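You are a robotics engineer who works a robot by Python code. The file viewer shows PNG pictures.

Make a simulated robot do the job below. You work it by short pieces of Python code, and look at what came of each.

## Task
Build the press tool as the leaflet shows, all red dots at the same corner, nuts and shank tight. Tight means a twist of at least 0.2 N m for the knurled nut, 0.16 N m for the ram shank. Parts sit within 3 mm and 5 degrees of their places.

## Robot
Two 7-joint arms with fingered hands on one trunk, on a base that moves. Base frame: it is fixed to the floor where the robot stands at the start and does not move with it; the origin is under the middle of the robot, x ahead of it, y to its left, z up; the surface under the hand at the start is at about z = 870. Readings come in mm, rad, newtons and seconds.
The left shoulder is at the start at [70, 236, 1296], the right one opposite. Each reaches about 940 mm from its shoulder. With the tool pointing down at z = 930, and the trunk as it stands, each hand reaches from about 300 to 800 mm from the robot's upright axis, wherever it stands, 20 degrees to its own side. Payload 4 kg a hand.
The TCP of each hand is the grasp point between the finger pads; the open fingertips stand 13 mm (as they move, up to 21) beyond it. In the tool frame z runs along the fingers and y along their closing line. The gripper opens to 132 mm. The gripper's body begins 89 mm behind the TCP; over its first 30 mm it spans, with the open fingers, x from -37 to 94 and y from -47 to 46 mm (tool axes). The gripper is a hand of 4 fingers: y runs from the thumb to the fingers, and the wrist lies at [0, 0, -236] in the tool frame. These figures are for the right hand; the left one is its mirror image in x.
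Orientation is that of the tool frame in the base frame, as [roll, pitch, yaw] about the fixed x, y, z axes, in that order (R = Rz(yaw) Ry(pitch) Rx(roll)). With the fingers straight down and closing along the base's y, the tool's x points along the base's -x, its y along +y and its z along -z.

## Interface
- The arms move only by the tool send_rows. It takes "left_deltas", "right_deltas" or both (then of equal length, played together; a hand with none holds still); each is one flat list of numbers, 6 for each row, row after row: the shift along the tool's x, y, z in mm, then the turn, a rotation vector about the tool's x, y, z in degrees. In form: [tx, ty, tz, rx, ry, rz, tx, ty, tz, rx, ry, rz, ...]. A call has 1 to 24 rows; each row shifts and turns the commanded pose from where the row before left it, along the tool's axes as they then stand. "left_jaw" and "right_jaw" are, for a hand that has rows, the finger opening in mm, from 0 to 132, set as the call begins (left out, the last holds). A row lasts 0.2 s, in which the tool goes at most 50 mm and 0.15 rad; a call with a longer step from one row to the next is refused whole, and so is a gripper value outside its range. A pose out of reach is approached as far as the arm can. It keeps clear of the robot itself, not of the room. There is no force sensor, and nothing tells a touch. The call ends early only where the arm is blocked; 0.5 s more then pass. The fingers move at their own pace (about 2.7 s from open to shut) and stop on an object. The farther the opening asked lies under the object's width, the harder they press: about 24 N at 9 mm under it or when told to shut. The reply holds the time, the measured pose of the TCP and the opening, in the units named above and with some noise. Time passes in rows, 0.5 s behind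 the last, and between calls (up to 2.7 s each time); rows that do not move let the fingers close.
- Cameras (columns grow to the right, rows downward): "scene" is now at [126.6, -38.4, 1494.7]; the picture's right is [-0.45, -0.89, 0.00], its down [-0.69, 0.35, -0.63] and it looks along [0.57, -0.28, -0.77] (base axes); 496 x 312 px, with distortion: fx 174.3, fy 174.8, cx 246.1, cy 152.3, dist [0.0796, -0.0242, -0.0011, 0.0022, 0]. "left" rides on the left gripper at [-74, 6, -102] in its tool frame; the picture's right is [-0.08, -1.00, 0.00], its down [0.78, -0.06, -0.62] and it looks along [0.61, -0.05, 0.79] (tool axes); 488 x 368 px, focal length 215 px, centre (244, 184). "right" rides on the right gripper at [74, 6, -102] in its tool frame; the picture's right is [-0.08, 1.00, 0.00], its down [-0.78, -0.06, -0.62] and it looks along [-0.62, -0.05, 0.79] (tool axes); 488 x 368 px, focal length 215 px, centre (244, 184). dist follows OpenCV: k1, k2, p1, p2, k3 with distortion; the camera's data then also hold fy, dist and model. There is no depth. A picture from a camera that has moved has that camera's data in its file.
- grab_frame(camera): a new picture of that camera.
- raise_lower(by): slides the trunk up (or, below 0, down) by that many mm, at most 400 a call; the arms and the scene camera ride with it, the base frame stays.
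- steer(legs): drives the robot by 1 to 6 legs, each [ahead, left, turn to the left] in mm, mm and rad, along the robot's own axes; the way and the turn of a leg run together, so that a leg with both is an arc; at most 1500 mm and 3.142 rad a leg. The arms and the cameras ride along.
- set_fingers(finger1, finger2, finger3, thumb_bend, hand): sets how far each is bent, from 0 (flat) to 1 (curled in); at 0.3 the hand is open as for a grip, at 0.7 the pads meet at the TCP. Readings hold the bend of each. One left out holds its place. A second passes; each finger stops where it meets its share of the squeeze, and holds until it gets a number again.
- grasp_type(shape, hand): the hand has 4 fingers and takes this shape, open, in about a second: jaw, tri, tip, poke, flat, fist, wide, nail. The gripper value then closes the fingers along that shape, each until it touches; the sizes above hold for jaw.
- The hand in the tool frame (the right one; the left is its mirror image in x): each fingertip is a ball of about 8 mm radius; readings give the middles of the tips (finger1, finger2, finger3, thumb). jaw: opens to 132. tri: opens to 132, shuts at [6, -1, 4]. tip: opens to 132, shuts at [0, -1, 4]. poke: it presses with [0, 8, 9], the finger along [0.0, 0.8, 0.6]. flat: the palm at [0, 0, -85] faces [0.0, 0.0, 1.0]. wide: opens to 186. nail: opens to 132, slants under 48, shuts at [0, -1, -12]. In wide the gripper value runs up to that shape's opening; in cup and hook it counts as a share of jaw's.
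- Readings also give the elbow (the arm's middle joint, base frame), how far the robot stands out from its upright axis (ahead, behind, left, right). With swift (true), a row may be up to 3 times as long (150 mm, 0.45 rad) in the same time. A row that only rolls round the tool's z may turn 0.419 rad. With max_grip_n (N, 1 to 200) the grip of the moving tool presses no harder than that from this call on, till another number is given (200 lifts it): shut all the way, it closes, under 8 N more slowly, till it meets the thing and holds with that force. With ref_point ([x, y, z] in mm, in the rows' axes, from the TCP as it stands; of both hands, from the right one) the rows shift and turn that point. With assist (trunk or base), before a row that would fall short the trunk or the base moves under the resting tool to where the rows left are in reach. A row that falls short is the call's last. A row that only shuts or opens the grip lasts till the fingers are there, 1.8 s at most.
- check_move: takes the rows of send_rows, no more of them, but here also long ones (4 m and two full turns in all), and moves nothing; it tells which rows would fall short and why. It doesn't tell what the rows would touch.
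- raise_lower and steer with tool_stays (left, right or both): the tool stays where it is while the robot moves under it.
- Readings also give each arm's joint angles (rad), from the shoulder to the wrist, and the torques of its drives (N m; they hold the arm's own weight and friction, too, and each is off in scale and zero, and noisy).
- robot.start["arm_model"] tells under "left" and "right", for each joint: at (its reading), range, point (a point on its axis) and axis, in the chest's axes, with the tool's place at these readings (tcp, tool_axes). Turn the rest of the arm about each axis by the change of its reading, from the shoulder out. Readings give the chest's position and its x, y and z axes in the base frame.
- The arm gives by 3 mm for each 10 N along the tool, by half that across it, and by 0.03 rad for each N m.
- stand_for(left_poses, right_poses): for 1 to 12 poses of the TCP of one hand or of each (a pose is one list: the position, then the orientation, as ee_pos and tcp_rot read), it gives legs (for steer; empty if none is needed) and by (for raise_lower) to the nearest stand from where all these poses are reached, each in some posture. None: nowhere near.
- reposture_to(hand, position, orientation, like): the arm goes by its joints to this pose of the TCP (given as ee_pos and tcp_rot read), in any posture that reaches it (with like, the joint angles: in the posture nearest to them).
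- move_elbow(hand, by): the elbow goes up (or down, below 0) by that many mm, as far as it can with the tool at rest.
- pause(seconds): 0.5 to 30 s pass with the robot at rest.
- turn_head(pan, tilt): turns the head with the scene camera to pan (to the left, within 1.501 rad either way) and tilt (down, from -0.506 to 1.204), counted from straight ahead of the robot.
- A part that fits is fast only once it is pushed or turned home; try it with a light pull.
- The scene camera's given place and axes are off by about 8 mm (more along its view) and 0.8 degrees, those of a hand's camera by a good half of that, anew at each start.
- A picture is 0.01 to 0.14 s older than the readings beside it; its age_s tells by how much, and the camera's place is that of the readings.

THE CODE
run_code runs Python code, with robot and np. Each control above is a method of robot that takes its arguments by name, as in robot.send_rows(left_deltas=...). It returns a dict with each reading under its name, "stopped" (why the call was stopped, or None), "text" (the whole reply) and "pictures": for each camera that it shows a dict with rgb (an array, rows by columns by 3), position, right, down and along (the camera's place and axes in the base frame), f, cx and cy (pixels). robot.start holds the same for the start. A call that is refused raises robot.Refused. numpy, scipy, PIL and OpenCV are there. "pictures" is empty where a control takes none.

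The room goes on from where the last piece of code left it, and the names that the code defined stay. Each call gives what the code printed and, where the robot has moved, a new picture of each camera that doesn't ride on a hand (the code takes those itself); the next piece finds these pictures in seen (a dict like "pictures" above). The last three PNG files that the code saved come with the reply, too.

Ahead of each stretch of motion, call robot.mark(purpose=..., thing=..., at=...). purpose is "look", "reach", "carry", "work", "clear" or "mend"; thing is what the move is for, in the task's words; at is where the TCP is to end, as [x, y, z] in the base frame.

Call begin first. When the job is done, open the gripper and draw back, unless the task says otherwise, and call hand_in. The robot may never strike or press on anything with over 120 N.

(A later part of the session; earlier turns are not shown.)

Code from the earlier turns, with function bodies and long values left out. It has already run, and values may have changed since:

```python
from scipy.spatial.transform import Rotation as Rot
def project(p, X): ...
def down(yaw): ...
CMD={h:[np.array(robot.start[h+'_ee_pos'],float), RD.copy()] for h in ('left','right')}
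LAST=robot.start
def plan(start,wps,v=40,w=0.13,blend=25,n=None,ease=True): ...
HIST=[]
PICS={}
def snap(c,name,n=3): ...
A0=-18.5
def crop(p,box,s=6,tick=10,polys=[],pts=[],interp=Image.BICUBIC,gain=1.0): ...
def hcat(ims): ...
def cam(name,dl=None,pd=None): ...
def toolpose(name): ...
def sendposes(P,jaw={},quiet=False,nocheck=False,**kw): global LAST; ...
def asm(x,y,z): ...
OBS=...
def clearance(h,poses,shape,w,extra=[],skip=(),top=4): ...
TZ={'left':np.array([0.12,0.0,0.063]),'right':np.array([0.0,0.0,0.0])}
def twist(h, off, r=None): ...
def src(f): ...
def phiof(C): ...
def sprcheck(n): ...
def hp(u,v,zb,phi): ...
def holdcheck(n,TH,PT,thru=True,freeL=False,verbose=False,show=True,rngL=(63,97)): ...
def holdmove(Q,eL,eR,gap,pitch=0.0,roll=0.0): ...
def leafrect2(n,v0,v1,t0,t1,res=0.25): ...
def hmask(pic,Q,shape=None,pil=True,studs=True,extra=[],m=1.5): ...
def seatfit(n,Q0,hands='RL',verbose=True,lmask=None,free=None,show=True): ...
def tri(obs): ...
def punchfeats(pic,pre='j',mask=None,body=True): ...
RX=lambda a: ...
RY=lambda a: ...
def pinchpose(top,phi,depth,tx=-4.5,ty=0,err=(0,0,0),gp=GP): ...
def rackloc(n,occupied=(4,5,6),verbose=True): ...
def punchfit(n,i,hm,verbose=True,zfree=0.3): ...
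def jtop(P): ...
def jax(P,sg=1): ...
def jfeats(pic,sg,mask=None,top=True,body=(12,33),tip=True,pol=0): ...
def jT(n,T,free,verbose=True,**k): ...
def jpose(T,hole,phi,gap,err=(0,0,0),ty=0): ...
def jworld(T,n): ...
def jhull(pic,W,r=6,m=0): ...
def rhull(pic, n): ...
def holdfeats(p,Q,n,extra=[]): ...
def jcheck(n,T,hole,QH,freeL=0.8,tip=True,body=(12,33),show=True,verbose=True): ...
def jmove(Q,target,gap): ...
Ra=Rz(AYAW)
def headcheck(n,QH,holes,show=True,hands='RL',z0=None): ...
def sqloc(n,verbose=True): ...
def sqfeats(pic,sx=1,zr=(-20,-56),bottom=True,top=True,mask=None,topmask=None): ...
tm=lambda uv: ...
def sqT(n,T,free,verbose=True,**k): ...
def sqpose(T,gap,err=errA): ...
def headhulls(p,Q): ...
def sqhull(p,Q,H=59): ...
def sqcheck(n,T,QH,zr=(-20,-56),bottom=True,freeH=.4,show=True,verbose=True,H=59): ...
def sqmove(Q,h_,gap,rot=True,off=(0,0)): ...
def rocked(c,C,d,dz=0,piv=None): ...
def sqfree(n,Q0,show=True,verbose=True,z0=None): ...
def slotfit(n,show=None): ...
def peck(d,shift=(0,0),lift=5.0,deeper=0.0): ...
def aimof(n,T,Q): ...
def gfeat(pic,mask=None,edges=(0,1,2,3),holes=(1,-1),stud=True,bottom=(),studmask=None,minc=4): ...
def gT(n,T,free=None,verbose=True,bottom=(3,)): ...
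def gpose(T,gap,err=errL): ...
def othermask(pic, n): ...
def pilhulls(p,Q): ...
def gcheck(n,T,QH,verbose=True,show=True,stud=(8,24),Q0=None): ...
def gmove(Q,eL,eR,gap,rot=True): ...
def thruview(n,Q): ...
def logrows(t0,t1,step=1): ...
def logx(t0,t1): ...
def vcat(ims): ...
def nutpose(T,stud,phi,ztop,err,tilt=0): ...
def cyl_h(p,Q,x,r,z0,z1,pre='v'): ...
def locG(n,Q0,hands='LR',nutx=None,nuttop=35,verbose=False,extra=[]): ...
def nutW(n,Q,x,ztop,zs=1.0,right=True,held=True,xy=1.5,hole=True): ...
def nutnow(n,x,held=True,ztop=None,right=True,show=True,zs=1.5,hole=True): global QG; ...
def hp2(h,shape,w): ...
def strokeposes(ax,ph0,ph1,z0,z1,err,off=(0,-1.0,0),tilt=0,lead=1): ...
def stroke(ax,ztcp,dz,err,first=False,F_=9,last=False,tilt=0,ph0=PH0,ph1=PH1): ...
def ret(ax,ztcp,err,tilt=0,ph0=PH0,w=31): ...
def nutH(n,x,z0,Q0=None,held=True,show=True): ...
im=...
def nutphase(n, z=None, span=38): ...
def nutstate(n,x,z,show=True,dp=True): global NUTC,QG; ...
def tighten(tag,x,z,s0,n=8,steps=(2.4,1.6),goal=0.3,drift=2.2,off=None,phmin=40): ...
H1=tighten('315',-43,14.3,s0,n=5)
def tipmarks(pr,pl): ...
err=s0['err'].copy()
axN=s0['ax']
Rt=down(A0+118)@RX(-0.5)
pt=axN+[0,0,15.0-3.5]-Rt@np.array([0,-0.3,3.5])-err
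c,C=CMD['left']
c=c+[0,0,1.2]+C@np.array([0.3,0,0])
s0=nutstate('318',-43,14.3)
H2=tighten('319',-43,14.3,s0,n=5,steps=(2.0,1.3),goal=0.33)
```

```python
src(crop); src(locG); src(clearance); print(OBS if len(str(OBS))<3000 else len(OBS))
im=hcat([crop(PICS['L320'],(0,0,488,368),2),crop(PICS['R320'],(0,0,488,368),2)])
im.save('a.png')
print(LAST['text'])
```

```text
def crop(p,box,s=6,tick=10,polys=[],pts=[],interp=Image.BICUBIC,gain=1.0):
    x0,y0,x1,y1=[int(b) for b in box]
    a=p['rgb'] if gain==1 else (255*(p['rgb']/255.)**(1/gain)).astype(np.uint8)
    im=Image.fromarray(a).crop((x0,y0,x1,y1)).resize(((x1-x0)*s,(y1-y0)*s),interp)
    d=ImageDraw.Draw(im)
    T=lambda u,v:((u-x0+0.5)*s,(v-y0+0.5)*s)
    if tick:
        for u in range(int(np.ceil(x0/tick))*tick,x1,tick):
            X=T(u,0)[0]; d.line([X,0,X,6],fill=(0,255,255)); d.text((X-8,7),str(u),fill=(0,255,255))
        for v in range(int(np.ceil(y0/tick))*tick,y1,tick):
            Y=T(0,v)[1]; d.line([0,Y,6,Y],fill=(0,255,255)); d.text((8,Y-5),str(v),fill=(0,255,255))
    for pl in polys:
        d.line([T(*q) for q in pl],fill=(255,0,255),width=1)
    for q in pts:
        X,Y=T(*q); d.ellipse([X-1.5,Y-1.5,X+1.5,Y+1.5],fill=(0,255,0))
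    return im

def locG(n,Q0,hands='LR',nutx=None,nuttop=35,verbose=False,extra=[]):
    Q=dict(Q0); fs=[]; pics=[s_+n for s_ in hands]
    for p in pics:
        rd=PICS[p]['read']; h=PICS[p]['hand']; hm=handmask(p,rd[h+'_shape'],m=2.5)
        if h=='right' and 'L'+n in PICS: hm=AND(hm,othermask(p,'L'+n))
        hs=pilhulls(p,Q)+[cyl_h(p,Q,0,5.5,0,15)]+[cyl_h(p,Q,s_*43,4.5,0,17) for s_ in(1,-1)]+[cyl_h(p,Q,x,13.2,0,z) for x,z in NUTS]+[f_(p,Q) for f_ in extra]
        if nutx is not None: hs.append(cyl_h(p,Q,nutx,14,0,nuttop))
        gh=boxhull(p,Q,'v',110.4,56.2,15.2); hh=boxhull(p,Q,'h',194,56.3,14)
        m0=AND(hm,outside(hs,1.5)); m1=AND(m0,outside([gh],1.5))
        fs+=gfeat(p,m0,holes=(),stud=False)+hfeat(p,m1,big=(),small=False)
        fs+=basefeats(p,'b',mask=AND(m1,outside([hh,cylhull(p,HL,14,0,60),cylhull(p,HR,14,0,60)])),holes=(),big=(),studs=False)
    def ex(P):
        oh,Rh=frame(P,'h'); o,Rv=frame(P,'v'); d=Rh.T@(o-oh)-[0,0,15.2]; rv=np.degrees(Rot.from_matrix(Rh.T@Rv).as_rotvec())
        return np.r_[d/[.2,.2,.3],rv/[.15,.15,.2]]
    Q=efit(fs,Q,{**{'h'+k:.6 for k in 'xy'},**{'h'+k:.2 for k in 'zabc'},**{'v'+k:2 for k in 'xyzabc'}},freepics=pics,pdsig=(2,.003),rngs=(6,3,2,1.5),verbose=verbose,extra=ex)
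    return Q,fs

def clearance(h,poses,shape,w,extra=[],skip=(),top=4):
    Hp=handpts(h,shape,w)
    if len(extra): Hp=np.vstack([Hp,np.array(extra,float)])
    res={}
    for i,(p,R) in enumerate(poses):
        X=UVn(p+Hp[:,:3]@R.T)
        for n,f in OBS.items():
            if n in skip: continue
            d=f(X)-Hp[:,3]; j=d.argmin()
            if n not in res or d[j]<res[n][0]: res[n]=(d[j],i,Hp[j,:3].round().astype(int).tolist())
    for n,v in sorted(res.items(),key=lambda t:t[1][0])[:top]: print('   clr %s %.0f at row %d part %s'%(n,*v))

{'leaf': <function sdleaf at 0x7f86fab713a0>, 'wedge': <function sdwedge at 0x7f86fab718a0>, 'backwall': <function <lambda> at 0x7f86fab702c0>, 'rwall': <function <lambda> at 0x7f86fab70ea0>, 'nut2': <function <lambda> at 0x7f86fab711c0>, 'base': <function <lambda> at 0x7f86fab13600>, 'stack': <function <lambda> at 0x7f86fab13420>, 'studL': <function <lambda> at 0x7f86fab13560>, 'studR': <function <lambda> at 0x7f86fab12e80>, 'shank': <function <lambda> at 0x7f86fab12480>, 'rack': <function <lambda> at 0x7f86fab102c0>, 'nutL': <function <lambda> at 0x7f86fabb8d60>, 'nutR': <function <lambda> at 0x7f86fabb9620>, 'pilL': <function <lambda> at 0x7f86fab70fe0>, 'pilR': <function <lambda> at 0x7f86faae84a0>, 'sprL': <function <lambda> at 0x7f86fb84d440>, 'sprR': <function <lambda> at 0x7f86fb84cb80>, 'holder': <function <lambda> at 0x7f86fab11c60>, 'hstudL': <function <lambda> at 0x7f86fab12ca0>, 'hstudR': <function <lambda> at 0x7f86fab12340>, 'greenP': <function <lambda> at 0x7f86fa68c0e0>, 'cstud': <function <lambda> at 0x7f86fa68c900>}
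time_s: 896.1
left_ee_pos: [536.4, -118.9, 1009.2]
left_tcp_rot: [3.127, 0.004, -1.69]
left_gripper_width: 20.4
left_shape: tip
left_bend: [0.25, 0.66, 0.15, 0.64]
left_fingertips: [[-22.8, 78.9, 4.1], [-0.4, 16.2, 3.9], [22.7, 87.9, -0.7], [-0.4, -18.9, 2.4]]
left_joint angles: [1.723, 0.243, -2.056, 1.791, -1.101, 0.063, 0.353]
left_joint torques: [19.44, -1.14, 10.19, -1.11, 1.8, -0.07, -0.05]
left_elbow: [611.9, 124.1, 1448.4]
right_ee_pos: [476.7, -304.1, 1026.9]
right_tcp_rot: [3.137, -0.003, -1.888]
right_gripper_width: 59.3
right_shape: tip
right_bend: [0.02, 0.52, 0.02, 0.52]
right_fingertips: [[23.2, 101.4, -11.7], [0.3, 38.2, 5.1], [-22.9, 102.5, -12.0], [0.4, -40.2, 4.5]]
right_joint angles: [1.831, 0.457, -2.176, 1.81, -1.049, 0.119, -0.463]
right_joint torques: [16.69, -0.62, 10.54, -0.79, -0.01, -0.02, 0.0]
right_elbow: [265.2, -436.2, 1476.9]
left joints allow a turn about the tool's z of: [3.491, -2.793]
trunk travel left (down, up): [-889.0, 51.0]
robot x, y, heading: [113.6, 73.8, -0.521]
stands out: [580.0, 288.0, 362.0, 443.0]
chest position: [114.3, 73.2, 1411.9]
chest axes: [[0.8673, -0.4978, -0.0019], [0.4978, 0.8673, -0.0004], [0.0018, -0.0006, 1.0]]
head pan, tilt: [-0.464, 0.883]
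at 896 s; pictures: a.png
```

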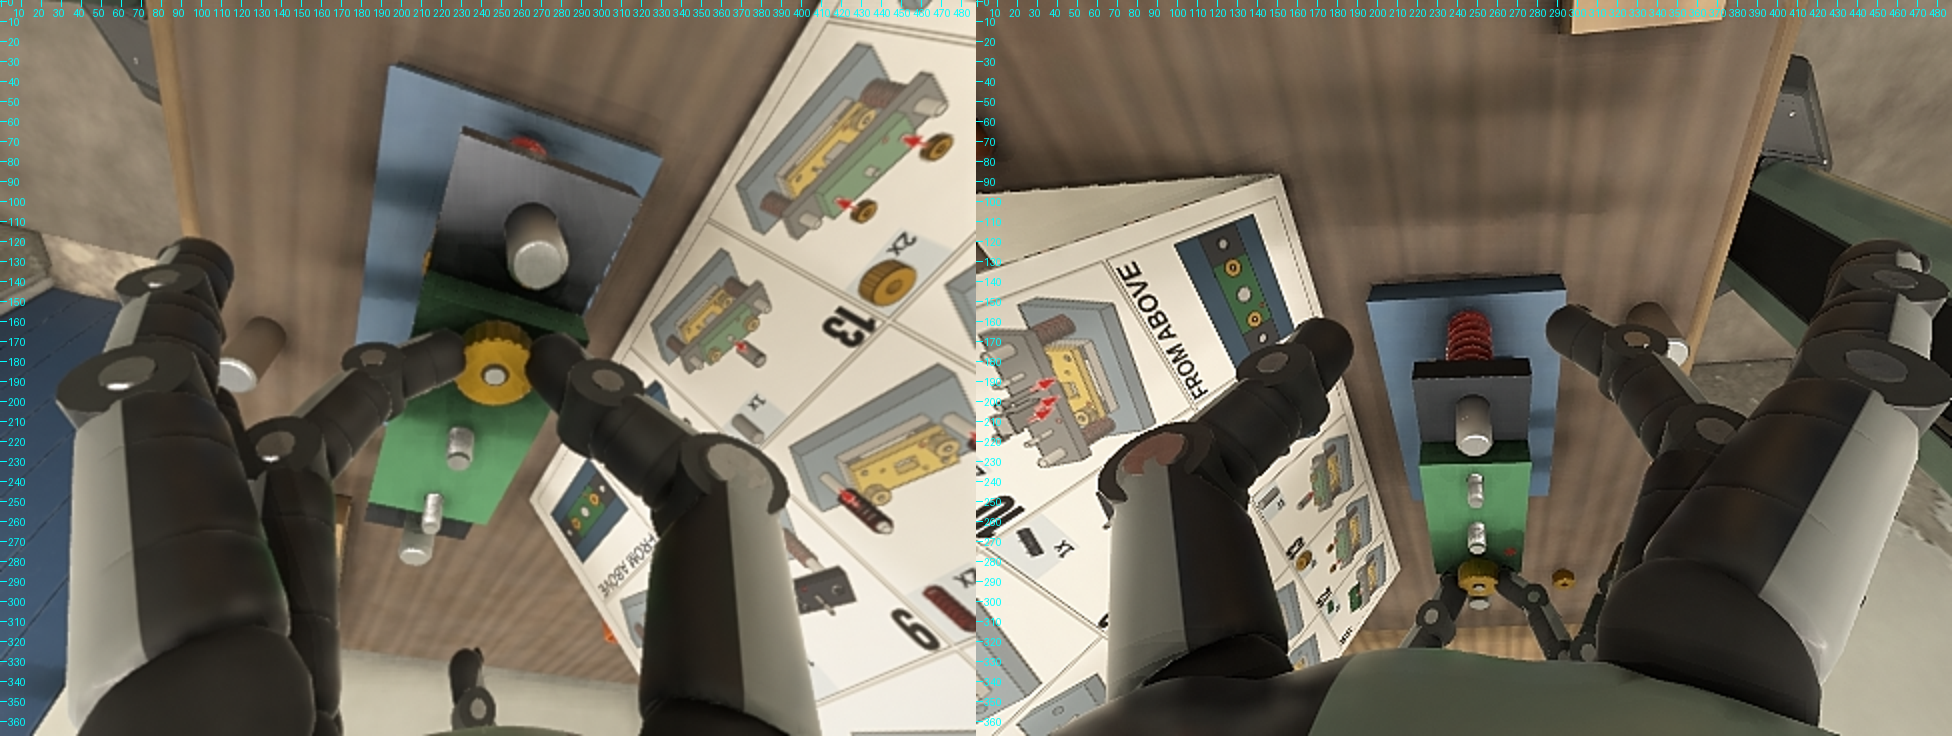

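```python
def tipcircles(n,pic):
    rd=PICS['L'+n]['read']; p,R=toolpose('L'+n); c=cam(pic); out=[]
    for i,r_ in((1,8),(3,10)):
        o=p+R@np.array(rd['left_fingertips'][i]); v=o-c['position']; v/=np.linalg.norm(v); a=np.cross(v,[0,0,1.]); a/=np.linalg.norm(a); b=np.cross(v,a)
        t=np.linspace(0,2*np.pi,40); out.append(project(c,o+r_*(np.outer(np.cos(t),a)+np.outer(np.sin(t),b))))
    return out
im=hcat([crop(PICS['L320'],(195,145,305,225),8,polys=tipcircles('320','L320'),gain=1.6),crop(PICS['R320'],(210,255,295,325),9,polys=tipcircles('320','R320'),gain=1.6)])
im.save('a.png')
for r in HIST[-22:]:
    ft=np.array(r['left_fingertips']); 
    print('%.1f'%r['time_s'],r['left_shape'],'w',r['left_gripper_width'],'bend',r['left_bend'],'f',ft[1],'t',ft[3],'j7 %.3f'%r['left_joint angles'][6],'tq',r['left_joint torques'][4:],'tw %.2f %.1f %.1f'%twist('left',(0,-1,4),r))
print(TZ)
```

```text
867.9 tip w 31.0 bend [0.02, 0.61, 0.05, 0.61] f [ 0.3 23.6  5.2] t [  0.1 -24.9   4.1] j7 1.031 tq [0.21, -0.01, -0.01] tw 0.07 0.2 0.3
869.8 tip w 19.6 bend [0.23, 0.65, 0.17, 0.64] f [-0.4 17.   5.2] t [ -0.1 -18.9   2.8] j7 -0.761 tq [-0.91, -0.38, 0.05] tw 0.02 -4.2 1.8
871.7 tip w 30.9 bend [0.03, 0.61, 0.04, 0.61] f [-0.4 23.3  5.6] t [ -0.3 -25.    3.6] j7 1.031 tq [0.08, 0.06, -0.04] tw 0.10 -0.3 -0.0
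873.6 tip w 20.1 bend [0.21, 0.65, 0.18, 0.64] f [ 0.1 16.7  4.1] t [  0.8 -18.5   3.1] j7 -0.752 tq [-0.71, -0.51, -0.06] tw 0.13 -4.1 0.9
875.5 tip w 30.9 bend [0.06, 0.61, 0.05, 0.6] f [ 0.1 23.   5.4] t [ -0.3 -24.9   2.1] j7 1.030 tq [0.19, -0.02, 0.07] tw -0.01 0.2 0.2
877.4 tip w 20.5 bend [0.25, 0.65, 0.16, 0.64] f [-0.3 16.6  5.7] t [ -0.1 -19.3   3.6] j7 -0.761 tq [-0.86, -0.41, 0.0] tw 0.07 -4.2 1.6
879.3 tip w 32.0 bend [0.05, 0.61, 0.05, 0.6] f [-0.8 23.9  5.4] t [  0.3 -24.1   3.8] j7 1.037 tq [0.14, -0.02, 0.06] tw 0.00 0.1 0.0
881.2 tip w 21.3 bend [0.18, 0.65, 0.18, 0.63] f [-0.4 16.7  5.6] t [  0.  -18.7   3.2] j7 -0.750 tq [-0.67, -0.49, -0.05] tw 0.12 -3.9 0.8
883.5 tip w 30.0 bend [0.01, 0.61, 0.03, 0.61] f [ 0.4 22.5  5.7] t [  0.1 -25.6   3.9] j7 0.984 tq [0.25, -0.01, 0.05] tw 0.01 0.3 0.4
884.5 tip w 30.6 bend [0.01, 0.61, 0.02, 0.61] f [ 0.4 22.5  5.7] t [  0.1 -25.6   3.9] j7 0.988 tq [0.16, 0.06, 0.05] tw 0.01 -0.1 0.3
885.8 tip w 19.0 bend [0.08, 0.65, 0.08, 0.65] f [ 0.1 17.1  5. ] t [  0.4 -17.2   3. ] j7 0.986 tq [0.39, 0.11, 0.05] tw 0.01 0.2 1.2
886.7 tip w 18.5 bend [0.24, 0.65, 0.24, 0.65] f [ 0.1 17.1  5. ] t [ -0.7 -17.9   2.6] j7 0.925 tq [0.81, 0.02, -0.09] tw 0.15 1.7 2.3
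887.4 tip w 18.6 bend [0.27, 0.65, 0.27, 0.65] f [ 0.1 17.1  5. ] t [ -0.7 -17.9   2.6] j7 0.860 tq [1.54, -0.23, -0.22] tw 0.28 4.6 3.8
888.0 tip w 18.5 bend [0.27, 0.65, 0.27, 0.65] f [ 0.1 17.1  5. ] t [  0.6 -18.4   3.1] j7 0.798 tq [1.81, -0.27, -0.35] tw 0.41 5.7 4.2
890.5 tip w 32.5 bend [0.05, 0.61, 0.08, 0.6] f [ 0.7 22.8  5.1] t [ -0.2 -25.6   3. ] j7 0.620 tq [0.1, 0.02, 0.04] tw 0.02 -0.1 0.0
890.9 tip w 32.5 bend [0.05, 0.61, 0.08, 0.6] f [ 0.7 22.8  5.1] t [ -0.2 -25.6   3. ] j7 0.620 tq [0.12, 0.07, 0.07] tw -0.01 -0.2 0.2
892.6 tip w 20.7 bend [0.15, 0.65, 0.17, 0.64] f [-0.1 16.8  4.1] t [ -0.4 -18.9   2.4] j7 0.621 tq [0.16, 0.0, -0.07] tw 0.13 0.1 0.1
893.5 tip w 20.7 bend [0.23, 0.65, 0.15, 0.64] f [-0.1 16.8  4.1] t [ -0.4 -18.9   2.4] j7 0.574 tq [0.47, -0.04, 0.05] tw 0.01 1.3 0.7
894.2 tip w 20.7 bend [0.25, 0.65, 0.15, 0.64] f [-0.1 16.8  4.1] t [ -0.4 -18.9   2.4] j7 0.517 tq [1.28, -0.04, -0.06] tw 0.12 4.3 2.2
894.8 tip w 20.7 bend [0.25, 0.65, 0.15, 0.64] f [-0.1 16.8  4.1] t [ -0.4 -18.9   2.4] j7 0.461 tq [1.51, -0.29, -0.1] tw 0.16 5.7 1.5
895.4 tip w 20.2 bend [0.25, 0.65, 0.15, 0.64] f [-0.4 16.2  3.9] t [ -0.4 -18.9   2.4] j7 0.412 tq [1.47, -0.19, -0.02] tw 0.08 5.5 1.5
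896.1 tip w 20.4 bend [0.25, 0.66, 0.15, 0.64] f [-0.4 16.2  3.9] t [ -0.4 -18.9   2.4] j7 0.353 tq [1.8, -0.07, -0.05] tw 0.11 6.7 2.1
{'left': array([0.12, 0.  , 0.06]), 'right': array([0., 0., 0.])}
at 896 s; pictures: a.png
```

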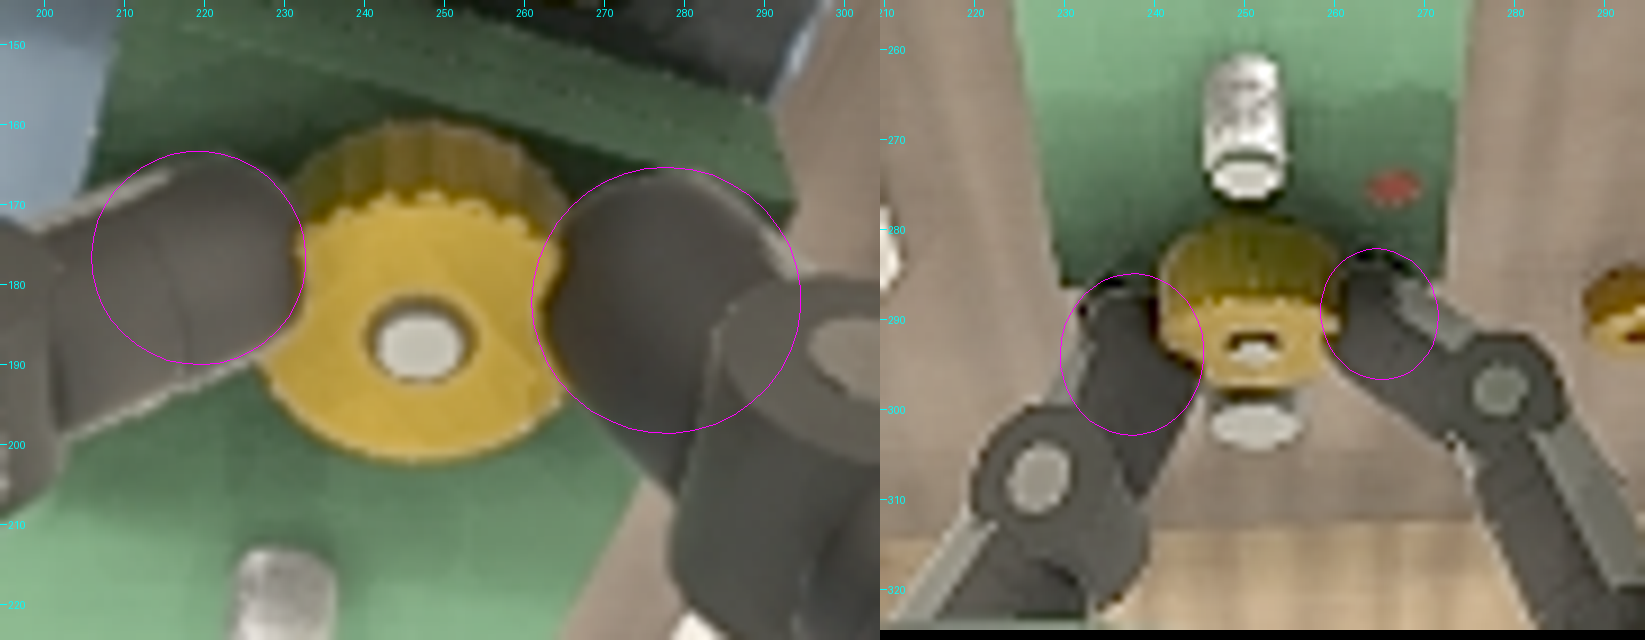

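```python
print(len(HIST))
for i,r in enumerate(HIST):
    for h in ('left','right'):
        if h+'_ee_pos' not in r: continue
        p=np.array(r[h+'_ee_pos']); a=Ra.T@(p-asm(0,0,0))
        if abs(a[0])<90 and abs(a[1])<60 and 10<a[2]<60 and r[h+'_gripper_width']<27 and 250<r['time_s']<560:
            ft=np.array(r[h+'_fingertips']); R=Rot.from_euler('xyz',r[h+'_tcp_rot']).as_matrix()
            tw=twist(h,(0,-1,4),r)
            if abs(tw[0])>0.14 or r[h+'_shape']!='tip':
                print(i,'%.1f'%r['time_s'],h,r[h+'_shape'],a.round(1),'phi %.0f'%phiof(R),'w',r[h+'_gripper_width'],'bend',r[h+'_bend'],'f',ft[0],ft[1],'t',ft[3],'tw %.2f %.1f %.1f'%tw)
```

```text
w 13.4 bend [0.68, 0.65, 0.68, 0.66] f [-23.7  12.4   5.4] [ 0.3 15.9  4.9] t [ -0.1 -16.6   2.4] tw 0.16 -0.7 3.2
259 477.3 left jaw [42.4 14.4 43.5] phi -33 w 13.6 bend [0.68, 0.65, 0.68, 0.66] f [-23.7  12.4   5.4] [ 0.2 17.3  5.1] t [  0.3 -17.3   4. ] tw 0.05 -0.7 1.7
260 478.2 left jaw [44.4 13.6 45.3] phi -39 w 12.5 bend [0.69, 0.65, 0.69, 0.66] f [-23.7  10.8   4.2] [-0.3 16.6  5.5] t [  0.4 -14.1   2.8] tw 0.19 -1.6 4.9
261 480.4 left jaw [43.5 14.8 45.1] phi -50 w 11.1 bend [0.68, 0.64, 0.68, 0.66] f [-23.   12.    4.9] [-0.3 16.6  5.5] t [ -0.4 -15.5   2.6] tw 0.17 -0.0 3.0
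262 481.9 left jaw [38.3 10.9 43.8] phi -61 w 12.1 bend [0.68, 0.65, 0.68, 0.66] f [-23.   12.    4.9] [-0.3 16.6  5.5] t [  0.2 -14.    3.1] tw 0.05 -9.7 -0.7
263 483.0 left jaw [36.7 10.4 44.3] phi -72 w 12.7 bend [0.68, 0.65, 0.68, 0.66] f [-23.   12.    4.9] [ 0.5 15.7  4.9] t [  0.2 -14.    3.1] tw 0.36 -13.6 0.6
264 484.1 left jaw [35.5 11.6 44.5] phi -79 w 11.8 bend [0.67, 0.65, 0.67, 0.66] f [-23.   12.    4.9] [ 0.5 15.7  4.9] t [  0.2 -15.1   3.1] tw 0.05 -6.8 1.4
265 485.2 left jaw [33.7 12.5 43.5] phi -87 w 11.9 bend [0.66, 0.66, 0.67, 0.66] f [-23.4  13.    6.4] [-0.2 14.   4.6] t [ -0.4 -14.2   3.3] tw 0.09 -12.5 -0.8
266 486.3 left jaw [31.7 15.2 43.8] phi -93 w 11.1 bend [0.66, 0.67, 0.68, 0.67] f [-23.1  14.5   5.7] [-0.3 12.7  5.6] t [  0.8 -12.    1.7] tw 0.03 -17.1 -2.8
269 492.8 left jaw [44.6 20.2 44.6] phi 60 w 17.7 bend [0.7, 0.63, 0.7, 0.65] f [-23.    9.    1.4] [ 0.2 19.7  6.1] t [ -0.4 -15.4   2. ] tw -0.05 -0.5 3.3
270 493.9 left jaw [45.  20.4 45. ] phi 54 w 14.0 bend [0.72, 0.63, 0.72, 0.66] f [-22.8   6.6   1.3] [-0.5 19.1  4.9] t [  0.3 -14.9   3.2] tw -0.03 -0.8 3.9
271 494.7 left jaw [45.1 20.  45.1] phi 48 w 14.7 bend [0.71, 0.63, 0.71, 0.66] f [-21.9   6.2   2.4] [-0.5 19.1  4.9] t [  0.3 -14.9   3.2] tw 0.14 1.1 3.3
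272 495.6 left jaw [44.8 18.  44.5] phi 42 w 13.2 bend [0.71, 0.63, 0.71, 0.66] f [-23.3   8.    3.1] [-0.5 19.1  4.9] t [  0.3 -14.9   3.2] tw 0.17 0.8 3.0
273 496.3 left jaw [45.2 18.3 44.4] phi 36 w 13.2 bend [0.7, 0.63, 0.7, 0.66] f [-22.8   8.4   3.3] [-0.5 19.1  4.9] t [  0.6 -15.8   4.1] tw 0.14 1.2 2.0
274 497.1 left jaw [46.2 20.6 44.3] phi 30 w 13.3 bend [0.7, 0.63, 0.7, 0.66] f [-22.8   8.4   3.3] [-0.5 19.1  4.9] t [  0.6 -15.8   4.1] tw 0.16 3.1 2.2
275 497.8 left jaw [45.9 20.1 43.5] phi 30 w 11.9 bend [0.73, 0.62, 0.73, 0.66] f [-23.3   4.4   0.8] [ 0.  21.1  6.1] t [  0.2 -14.6   3.2] tw 0.14 6.1 4.0
276 498.7 left jaw [45.2 22.3 44.7] phi 25 w 11.1 bend [0.73, 0.65, 0.73, 0.68] f [-23.3   4.4   0.8] [ 0.3 16.7  4.6] t [ -0.6 -10.1   0.2] tw -0.12 9.2 3.7
277 499.6 left jaw [47.1 21.7 44.6] phi 20 w 8.8 bend [0.72, 0.64, 0.72, 0.68] f [-23.2   5.2   3.3] [ 0.6 17.5  6.1] t [-0.7 -9.5  2.4] tw 0.36 12.7 3.5
279 503.9 left jaw [48.  17.4 44.4] phi 20 w 13.4 bend [0.72, 0.62, 0.72, 0.66] f [-22.7   4.7   2.9] [-0.5 20.4  5.7] t [ -0.2 -15.    2.8] tw -0.05 -1.2 5.3
280 504.8 left jaw [47.2 16.4 43. ] phi 15 w 13.9 bend [0.71, 0.62, 0.7, 0.66] f [-23.7   6.9   3.2] [-0.5 20.4  5.7] t [ -0.2 -15.    2.8] tw 0.01 -0.3 4.3
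281 505.7 left jaw [46.6 17.2 43.1] phi 10 w 13.6 bend [0.71, 0.62, 0.71, 0.66] f [-23.7   6.9   3.2] [-0.5 19.9  6.4] t [  0.6 -16.    2.6] tw 0.04 0.4 3.4
282 506.6 left jaw [46.7 14.9 43.7] phi 5 w 12.9 bend [0.71, 0.63, 0.71, 0.66] f [-22.8   6.    2.8] [-0.5 19.9  6.4] t [  0.2 -15.3   3.2] tw 0.06 1.2 3.2
283 507.9 left jaw [47.3 14.6 43.5] phi -3 w 10.6 bend [0.72, 0.62, 0.72, 0.67] f [-23.4   4.1   2.1] [-0.5 19.9  6.4] t [  0.4 -14.4   2.9] tw 0.13 -0.4 3.0
284 508.6 left jaw [47.1 14.6 43.7] phi -8 w 11.1 bend [0.72, 0.62, 0.71, 0.67] f [-23.3   4.2   3.1] [-0.5 19.9  6.4] t [ -0.2 -14.7   3.8] tw 0.20 -0.3 3.0
285 509.2 left jaw [47.  14.5 44.1] phi -13 w 10.9 bend [0.72, 0.62, 0.71, 0.67] f [-23.3   4.2   3.1] [ 0.1 20.6  6.6] t [ -0.2 -14.7   3.8] tw 0.22 1.7 2.4
286 509.9 left jaw [46.7 13.4 43. ] phi -18 w 10.9 bend [0.72, 0.62, 0.71, 0.67] f [-23.3   4.2   3.1] [ 0.1 20.6  6.6] t [ -0.2 -14.7   3.8] tw 0.09 -1.8 4.8
287 511.2 left jaw [47.  10.8 43.2] phi -24 w 5.6 bend [0.75, 0.64, 0.75, 0.69] f [-22.9  -2.2   0.3] [ 0.2 17.9  5.5] t [ 0.5 -7.7  1. ] tw 0.03 -7.4 9.0
289 514.8 left jaw [47.2 13.9 43.5] phi -33 w 14.9 bend [0.73, 0.62, 0.73, 0.66] f [-23.5   4.8   0.7] [ 0.  21.2  6. ] t [  0.2 -13.    2.5] tw -0.05 -0.7 4.8
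290 515.9 left jaw [46.9 12.  45. ] phi -52 w 10.2 bend [0.72, 0.63, 0.72, 0.67] f [-23.2   4.    2.2] [-0.2 19.4  6.3] t [  0.3 -10.9   2.4] tw 0.15 2.5 5.2
291 517.0 left jaw [48.2 11.4 43.6] phi -71 w 10.4 bend [0.71, 0.63, 0.71, 0.67] f [-22.2   6.9   3.1] [-0.2 19.4  6.3] t [  0.3 -10.9   2.4] tw 0.05 8.4 4.4
292 517.9 left jaw [47.  12.4 44.7] phi -76 w 10.5 bend [0.71, 0.63, 0.71, 0.67] f [-22.9   7.5   3.1] [-0.2 19.4  6.3] t [ -0.4 -11.8   2.8] tw 0.08 9.2 4.5
293 518.7 left jaw [42.1 11.8 45. ] phi -81 w 9.0 bend [0.71, 0.63, 0.71, 0.68] f [-22.4   6.6   2.9] [-0.2 18.1  5.6] t [  0.3 -10.7   2.4] tw -0.34 1.8 3.6
295 524.0 left jaw [47.3 17.6 44. ] phi 15 w 11.8 bend [0.69, 0.63, 0.69, 0.66] f [-23.   10.6   4. ] [ 0.1 19.7  5.5] t [ -0.1 -14.3   3.4] tw -0.02 -0.3 0.2
296 524.8 left jaw [46.5 16.8 43.3] phi 10 w 11.7 bend [0.68, 0.64, 0.68, 0.67] f [-22.6  12.3   4. ] [ 0.1 18.   6.4] t [  0.2 -13.    3.1] tw -0.02 0.6 -0.8
297 526.4 left jaw [47.9 16.6 44.3] phi 5 w 11.9 bend [0.69, 0.63, 0.68, 0.67] f [-22.9  11.3   3.8] [-0.8 19.4  5.7] t [  0.2 -13.    3.1] tw 0.21 -0.1 2.2
298 528.3 left jaw [46.3 17.  44.3] phi -0 w 12.4 bend [0.69, 0.64, 0.69, 0.66] f [-22.9  11.3   3.8] [ 0.7 18.6  5. ] t [ -0.1 -13.4   2.2] tw 0.08 -1.5 2.0
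299 530.3 left jaw [47.3 15.2 43.8] phi -6 w 12.2 bend [0.69, 0.63, 0.69, 0.67] f [-23.1  10.    3.9] [-0.5 19.5  6.1] t [ -0.1 -13.4   2.2] tw 0.34 -3.6 1.5
300 533.5 left jaw [47.3 15.8 43.9] phi -12 w 12.1 bend [0.69, 0.63, 0.68, 0.67] f [-23.   11.1   4.2] [-0.5 19.5  6.1] t [ -0.3 -13.3   3.1] tw 0.13 -1.7 -1.2
301 534.7 left jaw [47.7 11.  43.9] phi -18 w 9.9 bend [0.69, 0.63, 0.69, 0.67] f [-22.9   9.8   4.1] [-0.5 19.5  6.1] t [ -0.6 -12.    2.5] tw -0.02 -15.4 3.6
304 547.0 left jaw [50.8 17.8 43.8] phi 5 w 8.1 bend [0.75, 0.61, 0.75, 0.67] f [-23.1  -1.9   0.8] [ 0.  21.5  6.3] t [  0.6 -12.4   2.7] tw -0.01 -1.1 6.4
305 547.7 left jaw [50.7 17.4 43.8] phi 2 w 8.1 bend [0.75, 0.61, 0.75, 0.67] f [-23.1  -1.9   0.8] [ 0.4 22.6  4.7] t [  0.6 -12.4   2.7] tw 0.12 -0.3 7.3
306 548.2 left jaw [50.8 17.2 43.8] phi -2 w 8.1 bend [0.75, 0.61, 0.75, 0.67] f [-23.1  -1.9   0.8] [ 0.4 22.6  4.7] t [  0.6 -12.4   2.7] tw 0.09 -0.5 6.0
307 548.9 left jaw [49.1 16.5 43.7] phi -5 w 8.1 bend [0.75, 0.61, 0.75, 0.67] f [-23.1  -1.9   0.8] [-0.3 22.7  5.7] t [  0.6 -12.4   2.7] tw 0.21 0.5 7.5
308 549.6 left jaw [49.2 16.  43.7] phi -9 w 8.2 bend [0.75, 0.61, 0.75, 0.67] f [-23.1  -1.9   0.8] [-0.3 22.7  5.7] t [  0.6 -12.4   2.7] tw 0.21 1.0 7.1
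309 550.3 left jaw [49.4 16.8 43.9] phi -12 w 8.2 bend [0.75, 0.61, 0.75, 0.67] f [-23.1  -1.9   0.8] [-0.3 22.7  5.7] t [  0.6 -12.4   2.7] tw 0.04 2.5 6.1
310 551.1 left jaw [50.2 17.7 43.2] phi -16 w 7.8 bend [0.75, 0.61, 0.75, 0.67] f [-23.1  -1.9   0.8] [-0.3 22.7  5.7] t [  0.6 -12.4   2.7] tw 0.15 5.7 5.4
311 552.2 left jaw [51.  17.1 42.7] phi -16 w 6.2 bend [0.76, 0.6, 0.76, 0.68] f [-23.1  -5.5  -0.6] [-0.3 22.7  5.7] t [  0.3 -10.9   2.5] tw 0.05 7.6 5.8
312 552.8 left jaw [51.4 16.7 42.5] phi -19 w 6.1 bend [0.76, 0.6, 0.76, 0.68] f [-23.1  -5.5  -0.6] [ 0.  23.4  6.3] t [  0.3 -10.9   2.5] tw 0.12 7.6 5.8
313 553.5 left jaw [52.1 15.9 43.7] phi -23 w 6.1 bend [0.76, 0.6, 0.76, 0.68] f [-23.1  -5.5  -0.6] [ 0.  23.4  6.3] t [  0.3 -10.9   2.5] tw 0.20 8.1 4.0
314 554.2 left jaw [51.1 14.9 43.3] phi -26 w 6.1 bend [0.76, 0.6, 0.76, 0.68] f [-23.1  -5.5  -0.6] [ 0.  23.4  6.3] t [  0.3 -10.9   2.5] tw 0.04 8.0 6.7
315 555.0 left jaw [51.5 13.5 44.4] phi -30 w 6.0 bend [0.76, 0.6, 0.76, 0.68] f [-23.1  -5.5  -0.6] [ 0.  23.4  6.3] t [  0.3 -10.9   2.5] tw -0.01 5.7 5.3
at 896 s; pictures: none, as the robot has not moved
```

```python
for i,r in enumerate(HIST):
    for h in ('left','right'):
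        if h+'_ee_pos' not in r: continue
        p=np.array(r[h+'_ee_pos']); a=Ra.T@(p-asm(0,0,0))
        if abs(a[0])<90 and abs(a[1])<60 and 10<a[2]<60 and r[h+'_gripper_width']<27 and 556<r['time_s']<680:
            ft=np.array(r[h+'_fingertips']); R=Rot.from_euler('xyz',r[h+'_tcp_rot']).as_matrix()
            tw=twist(h,(-11.5 if r[h+'_shape']!='tip' else 0,-1,4),r)
            print(i,'%.1f'%r['time_s'],h[0],r[h+'_shape'],a.round(1),'phi %.0f'%phiof(R),'w',r[h+'_gripper_width'],'f',ft[0],ft[1],'t',ft[3],'tw %.2f %.1f %.1f'%tw)
```

```text
319 564.3 l tip [44.1 14.6 43.3] phi -30 w 19.3 f [-22.9  77.    4. ] [-0.2 17.1  5.9] t [ -0.5 -16.9   3.1] tw -0.06 -0.2 0.1
320 565.0 l tip [44.1 14.8 43.3] phi -33 w 19.2 f [-22.9  77.    4. ] [-0.2 17.1  5.9] t [ -0.5 -16.9   3.1] tw 0.09 -1.7 0.3
321 565.8 l tip [45.4 15.8 44.3] phi -37 w 17.2 f [-22.9  77.    4. ] [ 0.2 13.5  4.1] t [ -1.4 -14.3   1.7] tw 0.02 -0.4 -0.2
322 566.5 l tip [45.3 15.7 44.3] phi -40 w 17.3 f [-22.9  77.    4. ] [ 0.2 13.5  4.1] t [ -1.4 -14.3   1.7] tw 0.08 0.8 0.0
323 567.1 l tip [45.2 15.5 44.3] phi -43 w 16.8 f [-22.9  77.    4. ] [ 0.2 13.5  4.1] t [ -1.4 -14.3   1.7] tw 0.04 -0.1 -1.9
324 567.9 l tip [45.2 15.5 44.4] phi -46 w 16.7 f [-22.9  77.    4. ] [ 0.2 13.5  4.1] t [ -1.4 -14.3   1.7] tw 0.18 -1.0 -2.3
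325 568.6 l tip [45.2 15.7 44.5] phi -49 w 16.7 f [-22.9  77.    4. ] [ 0.2 13.5  4.1] t [ -1.4 -14.3   1.7] tw 0.23 -2.5 -0.2
326 569.2 l tip [45.2 16.  44.6] phi -52 w 16.4 f [-22.9  77.    4. ] [ 0.2 13.5  4.1] t [ -1.4 -14.3   1.7] tw 0.24 -1.2 1.3
327 569.9 l tip [45.1 15.5 44.3] phi -56 w 16.2 f [-22.9  77.    4. ] [ 0.2 13.5  4.1] t [ -1.4 -14.3   1.7] tw 0.11 -1.5 -0.2
328 570.6 l tip [45.  15.6 44.5] phi -59 w 16.5 f [-22.9  77.    4. ] [ 0.2 13.5  4.1] t [ -1.4 -14.3   1.7] tw 0.23 -2.0 -0.5
329 571.5 l tip [47.1 16.2 45. ] phi -62 w 15.0 f [-22.9  77.    4. ] [ 0.1 13.6  3.8] t [  0.3 -12.    1.8] tw -0.09 5.4 1.7
369 648.5 l tip [78.2 -1.4 55.6] phi 90 w 21.3 f [-23.3  76.9   2.8] [-0.4 18.8  5.1] t [ -0.4 -18.9   2.6] tw 0.04 0.6 -0.0
at 896 s; pictures: none, as the robot has not moved
```

```python
for i,r in enumerate(HIST[:259]):
    for h in ('left','right'):
        if h+'_ee_pos' not in r: continue
        p=np.array(r[h+'_ee_pos']); a=Ra.T@(p-asm(0,0,0))
        if abs(a[0])<90 and abs(a[1])<60 and 10<a[2]<60 and r[h+'_gripper_width']<27 and 250<r['time_s']:
            ft=np.array(r[h+'_fingertips']); R=Rot.from_euler('xyz',r[h+'_tcp_rot']).as_matrix()
            tw=twist(h,(-11.5 if r[h+'_shape']!='tip' else 0,-1,4),r)
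            if tw[0]>0.12 or r[h+'_shape']!='tip': print(i,'%.1f'%r['time_s'],h[0],r[h+'_shape'],a.round(1),'phi %.0f'%phiof(R),'w',r[h+'_gripper_width'],'f',ft[0][1],ft[1][1],'t',ft[3][:2],'tw %.2f %.1f %.1f'%tw)
```

```text
f 12.0 17.5 t [  0.  -18.4] tw 0.05 -1.1 1.2
135 269.1 l jaw [-42.6 -20.4  47.5] phi -88 w 17.0 f 12.3 18.4 t [  0.3 -16.8] tw 0.06 3.2 0.5
137 278.4 l jaw [-41.7 -18.5  47.1] phi -88 w 15.8 f 13.0 18.6 t [  0.4 -17.3] tw -0.05 0.1 -0.1
139 286.1 l jaw [-42.5 -15.9  46.8] phi 62 w 16.0 f 11.0 19.6 t [ -0.3 -17.2] tw 0.08 -1.3 1.4
140 288.1 l jaw [-42.  -18.4  48.3] phi -88 w 14.7 f 11.0 19.6 t [ -0.3 -17.2] tw 0.09 5.7 2.0
142 295.1 l jaw [-45.4 -17.1  46.5] phi 104 w 15.2 f 11.4 19.9 t [  0.6 -16.3] tw 0.12 5.5 1.1
143 296.7 l jaw [-42.6 -14.4  46. ] phi 9 w 15.8 f 9.8 18.8 t [  0.6 -16.3] tw 0.17 4.9 2.2
144 297.2 l jaw [-42.7 -14.6  46.1] phi 9 w 15.6 f 9.8 17.9 t [  0.6 -16.3] tw 0.09 4.6 2.1
145 297.7 l jaw [-42.7 -14.6  46.1] phi 9 w 15.7 f 11.5 17.9 t [  0.6 -16.3] tw 0.07 4.8 1.9
146 298.2 l jaw [-42.7 -14.6  46.1] phi 9 w 15.7 f 11.5 17.9 t [  0.6 -16.3] tw 0.13 5.2 2.2
147 299.3 l jaw [-40.9 -13.   45.8] phi 1 w 15.6 f 11.5 17.9 t [  0.6 -16.3] tw 0.13 6.3 2.1
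148 299.8 l jaw [-41.  -12.9  45.8] phi 1 w 15.6 f 11.5 17.9 t [  0.6 -16.3] tw 0.14 6.5 2.5
159 317.4 l tri [-35.6  -8.1  46.1] phi 135 w 5.1 f 11.4 13.6 t [ -1.1 -12. ] tw -0.03 -5.4 -3.8
160 318.5 l tri [-37.7  -7.9  42.5] phi 132 w 3.5 f 3.5 11.6 t [ 0.  -5.8] tw 0.14 -0.3 5.7
161 319.3 l tri [-37.4  -8.3  42.9] phi 129 w 3.0 f 3.5 11.6 t [-0.2 -7.1] tw 0.25 -2.2 6.3
162 319.9 l tri [-36.7  -7.6  44. ] phi 127 w 3.0 f 2.9 11.6 t [-0.2 -7.1] tw 0.39 -0.3 6.7
163 320.5 l tri [-36.4  -7.8  44.1] phi 124 w 2.8 f 2.9 11.6 t [-0.2 -7.1] tw 0.37 -1.3 5.4
164 321.1 l tri [-37.1  -9.3  44. ] phi 121 w 2.8 f 2.9 11.6 t [-0.2 -7.1] tw 0.46 -1.4 6.6
172 339.4 l jaw [46.  14.5 58. ] phi -134 w 17.3 f 13.5 17.8 t [  0.1 -19.7] tw -0.09 0.3 0.1
173 343.6 l jaw [44.5 16.9 48.6] phi -94 w 16.4 f 13.5 17.8 t [ -0.2 -19.3] tw 0.03 -0.9 0.8
175 352.5 l jaw [43.7 15.4 47.2] phi -94 w 18.1 f 12.8 17.1 t [ -0.4 -18.7] tw -0.01 -0.7 0.6
177 362.2 l jaw [44.9 15.5 46.2] phi -94 w 17.5 f 13.9 18.5 t [  0.3 -18. ] tw 0.05 -1.4 1.3
179 371.3 l jaw [43.1 16.3 48.3] phi -94 w 17.2 f 13.3 19.3 t [  0.1 -18.2] tw 0.01 -1.9 0.7
181 378.0 l jaw [34.5 22.1 46.3] phi -142 w 12.4 f 14.8 20.0 t [  0.3 -16.8] tw -0.01 1.4 -1.9
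182 381.2 l jaw [42.2  8.1 46.4] phi -17 w 11.2 f 11.3 17.9 t [  0.  -14.1] tw 0.06 0.9 4.0
183 382.1 l jaw [43.2  7.8 46.6] phi -17 w 8.7 f 11.3 17.9 t [ -0.4 -13.1] tw 0.15 0.7 7.3
184 383.0 l jaw [43.5  6.4 46.4] phi -22 w 8.7 f 11.3 17.9 t [ -0.4 -13.1] tw 0.12 1.0 5.8
185 383.8 l jaw [41.7  7.  46.8] phi -27 w 8.7 f 11.3 17.9 t [ -0.4 -13.1] tw 0.19 0.9 5.8
186 384.6 l jaw [41.4  7.3 45.5] phi -32 w 8.7 f 11.6 17.9 t [ -0.4 -13.1] tw 0.22 0.2 6.8
187 385.5 l jaw [40.   6.6 46.3] phi -37 w 8.6 f 13.2 17.9 t [ -0.4 -13.1] tw 0.22 1.6 7.3
188 386.5 l jaw [38.9  7.1 45.9] phi -42 w 8.7 f 13.2 17.9 t [ -0.4 -13.1] tw 0.30 0.3 4.8
189 387.4 l jaw [35.4  7.2 47.2] phi -47 w 8.0 f 13.2 15.4 t [  0.4 -11.4] tw 0.12 -1.5 3.3
190 388.1 l jaw [35.   7.7 47.7] phi -47 w 9.1 f 15.2 16.0 t [  0.  -15.4] tw -0.12 -2.1 0.9
192 390.7 l jaw [37.3  9.5 44.9] phi -47 w 5.2 f 10.2 11.4 t [ -0.2 -13.9] tw 0.07 -1.9 -2.2
193 391.6 l jaw [35.8  8.5 44.2] phi -53 w 3.8 f 8.7 9.4 t [-0.2 -9.6] tw 0.15 -1.7 2.7
194 392.4 l jaw [35.2  8.9 43.4] phi -59 w 3.7 f 9.5 9.4 t [-0.2 -9.6] tw 0.14 -3.4 1.9
195 393.5 l jaw [31.5  7.4 45.6] phi -65 w 2.7 f 12.9 1.3 t [-0.6 -3.8] tw -0.06 -13.3 4.0
196 394.6 l jaw [31.9  7.1 47.2] phi -71 w 1.5 f 14.9 4.6 t [-0.3 -1.6] tw 0.15 -14.6 3.9
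201 405.1 l tri [42.   7.4 43.6] phi -25 w 19.1 f 16.2 18.2 t [  0.3 -19.4] tw -0.02 -0.7 -1.5
202 406.0 l tri [42.4  9.3 44.7] phi -25 w 8.4 f 5.4 15.1 t [  0.3 -15.8] tw 0.00 2.5 -0.8
203 407.2 l tri [40.   0.3 44.5] phi -30 w 0.0 f -13.2 7.1 t [-0.5 -0.8] tw 0.14 -11.3 5.8
204 409.0 l tri [40.5 -0.1 55.5] phi -30 w 0.0 f -13.1 7.8 t [0.2 2.3] tw -0.07 0.3 0.7
207 413.5 l fingers [42.9  7.3 46.3] phi -22 w 13.1 f 4.8 14.6 t [ -0.3 -11.4] tw -0.13 3.3 -0.8
208 414.4 l fingers [44.8  7.8 45.8] phi -28 w 13.0 f 3.4 17.0 t [ -0.3 -11.4] tw 0.05 4.3 1.2
209 415.7 l fingers [43.4  7.5 46. ] phi -34 w 13.0 f 5.1 17.0 t [ -0.3 -11.4] tw -0.05 4.5 2.2
210 416.8 l fingers [41.9  9.1 45. ] phi -40 w 13.4 f 5.3 15.6 t [  0.  -11.9] tw 0.03 4.6 2.0
211 417.9 l fingers [41.5  9.  45.2] phi -46 w 12.5 f 3.9 16.5 t [ -1.1 -10.8] tw -0.05 4.2 1.9
212 419.0 l fingers [39.4  8.6 45.8] phi -55 w 12.0 f 3.9 14.3 t [ -1.1 -10.8] tw -0.04 4.9 -1.1
213 420.1 l fingers [38.1  9.9 45.7] phi -64 w 12.0 f 2.5 15.8 t [ -1.1 -10.8] tw 0.04 4.9 0.6
214 421.4 l fingers [37.2 10.9 45.5] phi -73 w 11.5 f 3.0 13.4 t [  0.2 -10.6] tw -0.07 3.4 -2.6
215 422.7 l fingers [34.3 12.3 46.9] phi -83 w 11.5 f 4.6 13.4 t [ 1.  -9.8] tw -0.18 1.3 -1.5
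216 423.8 l fingers [33.8 13.  44.7] phi -91 w 11.5 f 2.8 13.4 t [-0.3 -9.7] tw -0.63 0.8 -2.3
217 424.3 l fingers [34.6 13.1 45. ] phi -91 w 12.4 f 3.5 15.2 t [ -0.3 -10.8] tw -0.01 3.3 -1.3
218 425.2 l fingers [34.3 13.2 45.4] phi -91 w 12.3 f 3.5 14.8 t [  0.5 -10.4] tw -0.01 3.6 -1.5
222 432.3 l tri [47.1 27.5 43.5] phi 150 w 7.3 f 9.4 10.6 t [-0.3 -9. ] tw 0.01 -3.5 -1.8
223 433.4 l tri [47.4 26.9 44.3] phi 145 w 6.6 f 9.4 9.9 t [-0.3 -9. ] tw 0.07 -3.3 -1.0
224 434.5 l tri [49.4 24.9 43.8] phi 140 w 5.4 f 9.9 9.9 t [  0.2 -10.2] tw 0.07 -3.6 -0.7
225 435.6 l tri [51.6 24.7 43.4] phi 135 w 5.5 f 10.9 9.4 t [ -0.2 -10.2] tw 0.04 -3.6 -1.7
226 436.1 l tri [51.8 24.8 43.7] phi 135 w 5.4 f 10.9 9.4 t [ -0.2 -10.2] tw 0.01 -4.1 -2.0
227 436.6 l tri [51.6 24.8 43.9] phi 135 w 5.8 f 10.9 9.7 t [ -0.2 -10.2] tw 0.11 -2.4 -1.8
228 437.1 l tri [51.7 24.8 43.7] phi 135 w 5.3 f 10.9 9.8 t [ -0.2 -10.2] tw -0.05 -3.5 -2.2
229 438.0 l tri [50.  26.2 43.8] phi 135 w 4.7 f 8.5 7.8 t [-0.3 -8.3] tw 0.10 -5.1 -0.3
230 439.0 l tri [53.3 27.6 45.6] phi 131 w 2.5 f 10.5 -1.0 t [ 0.4 -4.7] tw 0.05 -11.2 -3.3
234 444.1 l jaw [42.  17.9 43.9] phi 135 w 13.6 f 9.8 21.0 t [ -0.4 -17.6] tw -0.00 -0.4 1.1
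235 445.5 l jaw [41.3 19.  44. ] phi 130 w 5.9 f -4.8 17.6 t [ -0.1 -10.5] tw 0.05 0.3 8.2
236 446.7 l jaw [39.5 21.4 45.7] phi 124 w 2.6 f -5.8 19.0 t [ 0.  -8.4] tw 0.17 2.3 7.0
237 448.0 l jaw [40.4 22.3 44.6] phi 118 w 2.7 f -5.8 20.3 t [-0.9 -8.4] tw 0.18 3.1 8.6
238 448.8 l jaw [42.1 23.2 45.1] phi 112 w 2.1 f -7.5 20.3 t [-0.9 -8.4] tw 0.17 0.3 7.5
239 450.0 l jaw [42.9 23.8 45.4] phi 106 w 2.5 f -7.5 20.3 t [ 0.  -8.4] tw 0.08 0.3 5.7
240 451.0 l jaw [41.8 21.1 52.9] phi 106 w 0.8 f -6.7 17.0 t [-0.7 -6.1] tw 0.12 1.5 4.0
242 455.8 l jaw [42.6 18.5 44.1] phi 106 w 13.3 f 8.9 17.0 t [  0.7 -12.4] tw -0.02 -1.5 1.4
243 457.4 l jaw [41.2 16.9 43.8] phi 102 w 11.0 f 11.7 15.7 t [ -0.2 -15.3] tw -0.02 0.0 0.8
244 458.3 l jaw [41.6 16.6 43.4] phi 98 w 12.0 f 12.6 15.7 t [  0.  -15.9] tw 0.02 -1.0 1.5
245 459.2 l jaw [41.5 16.6 43.4] phi 94 w 11.9 f 12.1 15.7 t [  0.2 -15.4] tw 0.11 0.0 0.5
246 460.3 l jaw [41.8 18.  45.5] phi 90 w 11.8 f 12.1 17.4 t [  0.4 -15.1] tw 0.08 1.6 1.9
247 461.5 l jaw [42.  17.7 45.5] phi 79 w 13.0 f 10.8 16.0 t [  0.4 -15.1] tw 0.10 1.5 2.9
248 462.9 l jaw [43.8 18.  44.8] phi 68 w 10.9 f 10.8 17.1 t [  0.4 -15.1] tw 0.08 0.3 3.3
249 464.1 l jaw [43.6 17.4 44.8] phi 57 w 11.4 f 10.8 16.0 t [  0.4 -15.1] tw 0.03 -0.8 1.3
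250 465.2 l jaw [44.7 18.5 44.1] phi 46 w 11.8 f 10.8 16.5 t [  0.4 -15.1] tw 0.06 0.3 2.4
251 466.3 l jaw [45.  16.6 43.7] phi 35 w 11.7 f 10.8 15.7 t [  0.  -13.9] tw 0.11 -0.7 2.9
252 467.6 l jaw [44.7 17.5 44.5] phi 24 w 12.1 f 12.4 17.3 t [ -0.2 -14.7] tw 0.07 -0.4 1.4
253 469.0 l jaw [46.1 16.8 44.6] phi 13 w 12.2 f 12.4 17.3 t [ -0.2 -14.7] tw 0.14 -0.2 2.0
254 471.4 l jaw [44.6 17.4 44.9] phi 2 w 12.5 f 11.9 16.4 t [ -0.1 -16. ] tw 0.08 -1.6 2.0
255 472.7 l jaw [44.2 15.5 45.6] phi -9 w 10.4 f 11.5 17.6 t [ -0.9 -13.6] tw 0.24 -2.2 4.7
256 473.8 l jaw [45.8 14.5 45.3] phi -15 w 11.0 f 10.1 17.6 t [  0.4 -15.2] tw 0.04 -0.2 3.4
257 474.8 l jaw [43.9 15.5 45.6] phi -21 w 11.5 f 12.4 16.3 t [  0.2 -15.5] tw 0.21 -1.0 4.0
258 476.1 l jaw [43.7 13.8 44.1] phi -27 w 13.4 f 12.4 15.9 t [ -0.1 -16.6] tw 0.20 -0.7 3.2
at 896 s; pictures: none, as the robot has not moved
```

```python
robot.mark(purpose='work',thing='knurled nut',at=[float(x) for x in CMD['left'][0]])
c,C=CMD['left']
sendposes({'left':[(c+C@np.array([0.4,0,0]),C),(c+C@np.array([0.8,0,0]),C)]},{'left':31},quiet=True)
s=nutstate('321',-43,14.3)
p,R=toolpose('L321'); print('TCP',(Ra.T@(p-s['ax'])).round(2),'err',s['err'].round(1),'tilt',np.degrees(Rot.from_matrix(down(A0+s['phi']).T@R).as_rotvec()).round(2), LAST['left_gripper_width'])
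hcat([crop(PICS['L321'],(195,145,305,225),8,polys=tipcircles('321','L321'),gain=1.6),crop(PICS['R321'],(210,255,295,325),9,polys=tipcircles('321','R321'),gain=1.6)]).save('a.png')
```

```text
321 t 897.8 phi 101.5 twist -0.02 F -0.6 0.4 | phase -2.3 (8) | in tool [-0.6 -1.6  0.8] holder [-0.7 -0.1] f [23.4  5.7] t [-25.4   2.9]
TCP [ 2.17 -0.72 15.13] err [3.5 0.5 5.3] tilt [-0.9 -0.3 -0. ] 30.8
at 898 s; pictures: scene, a.png
```

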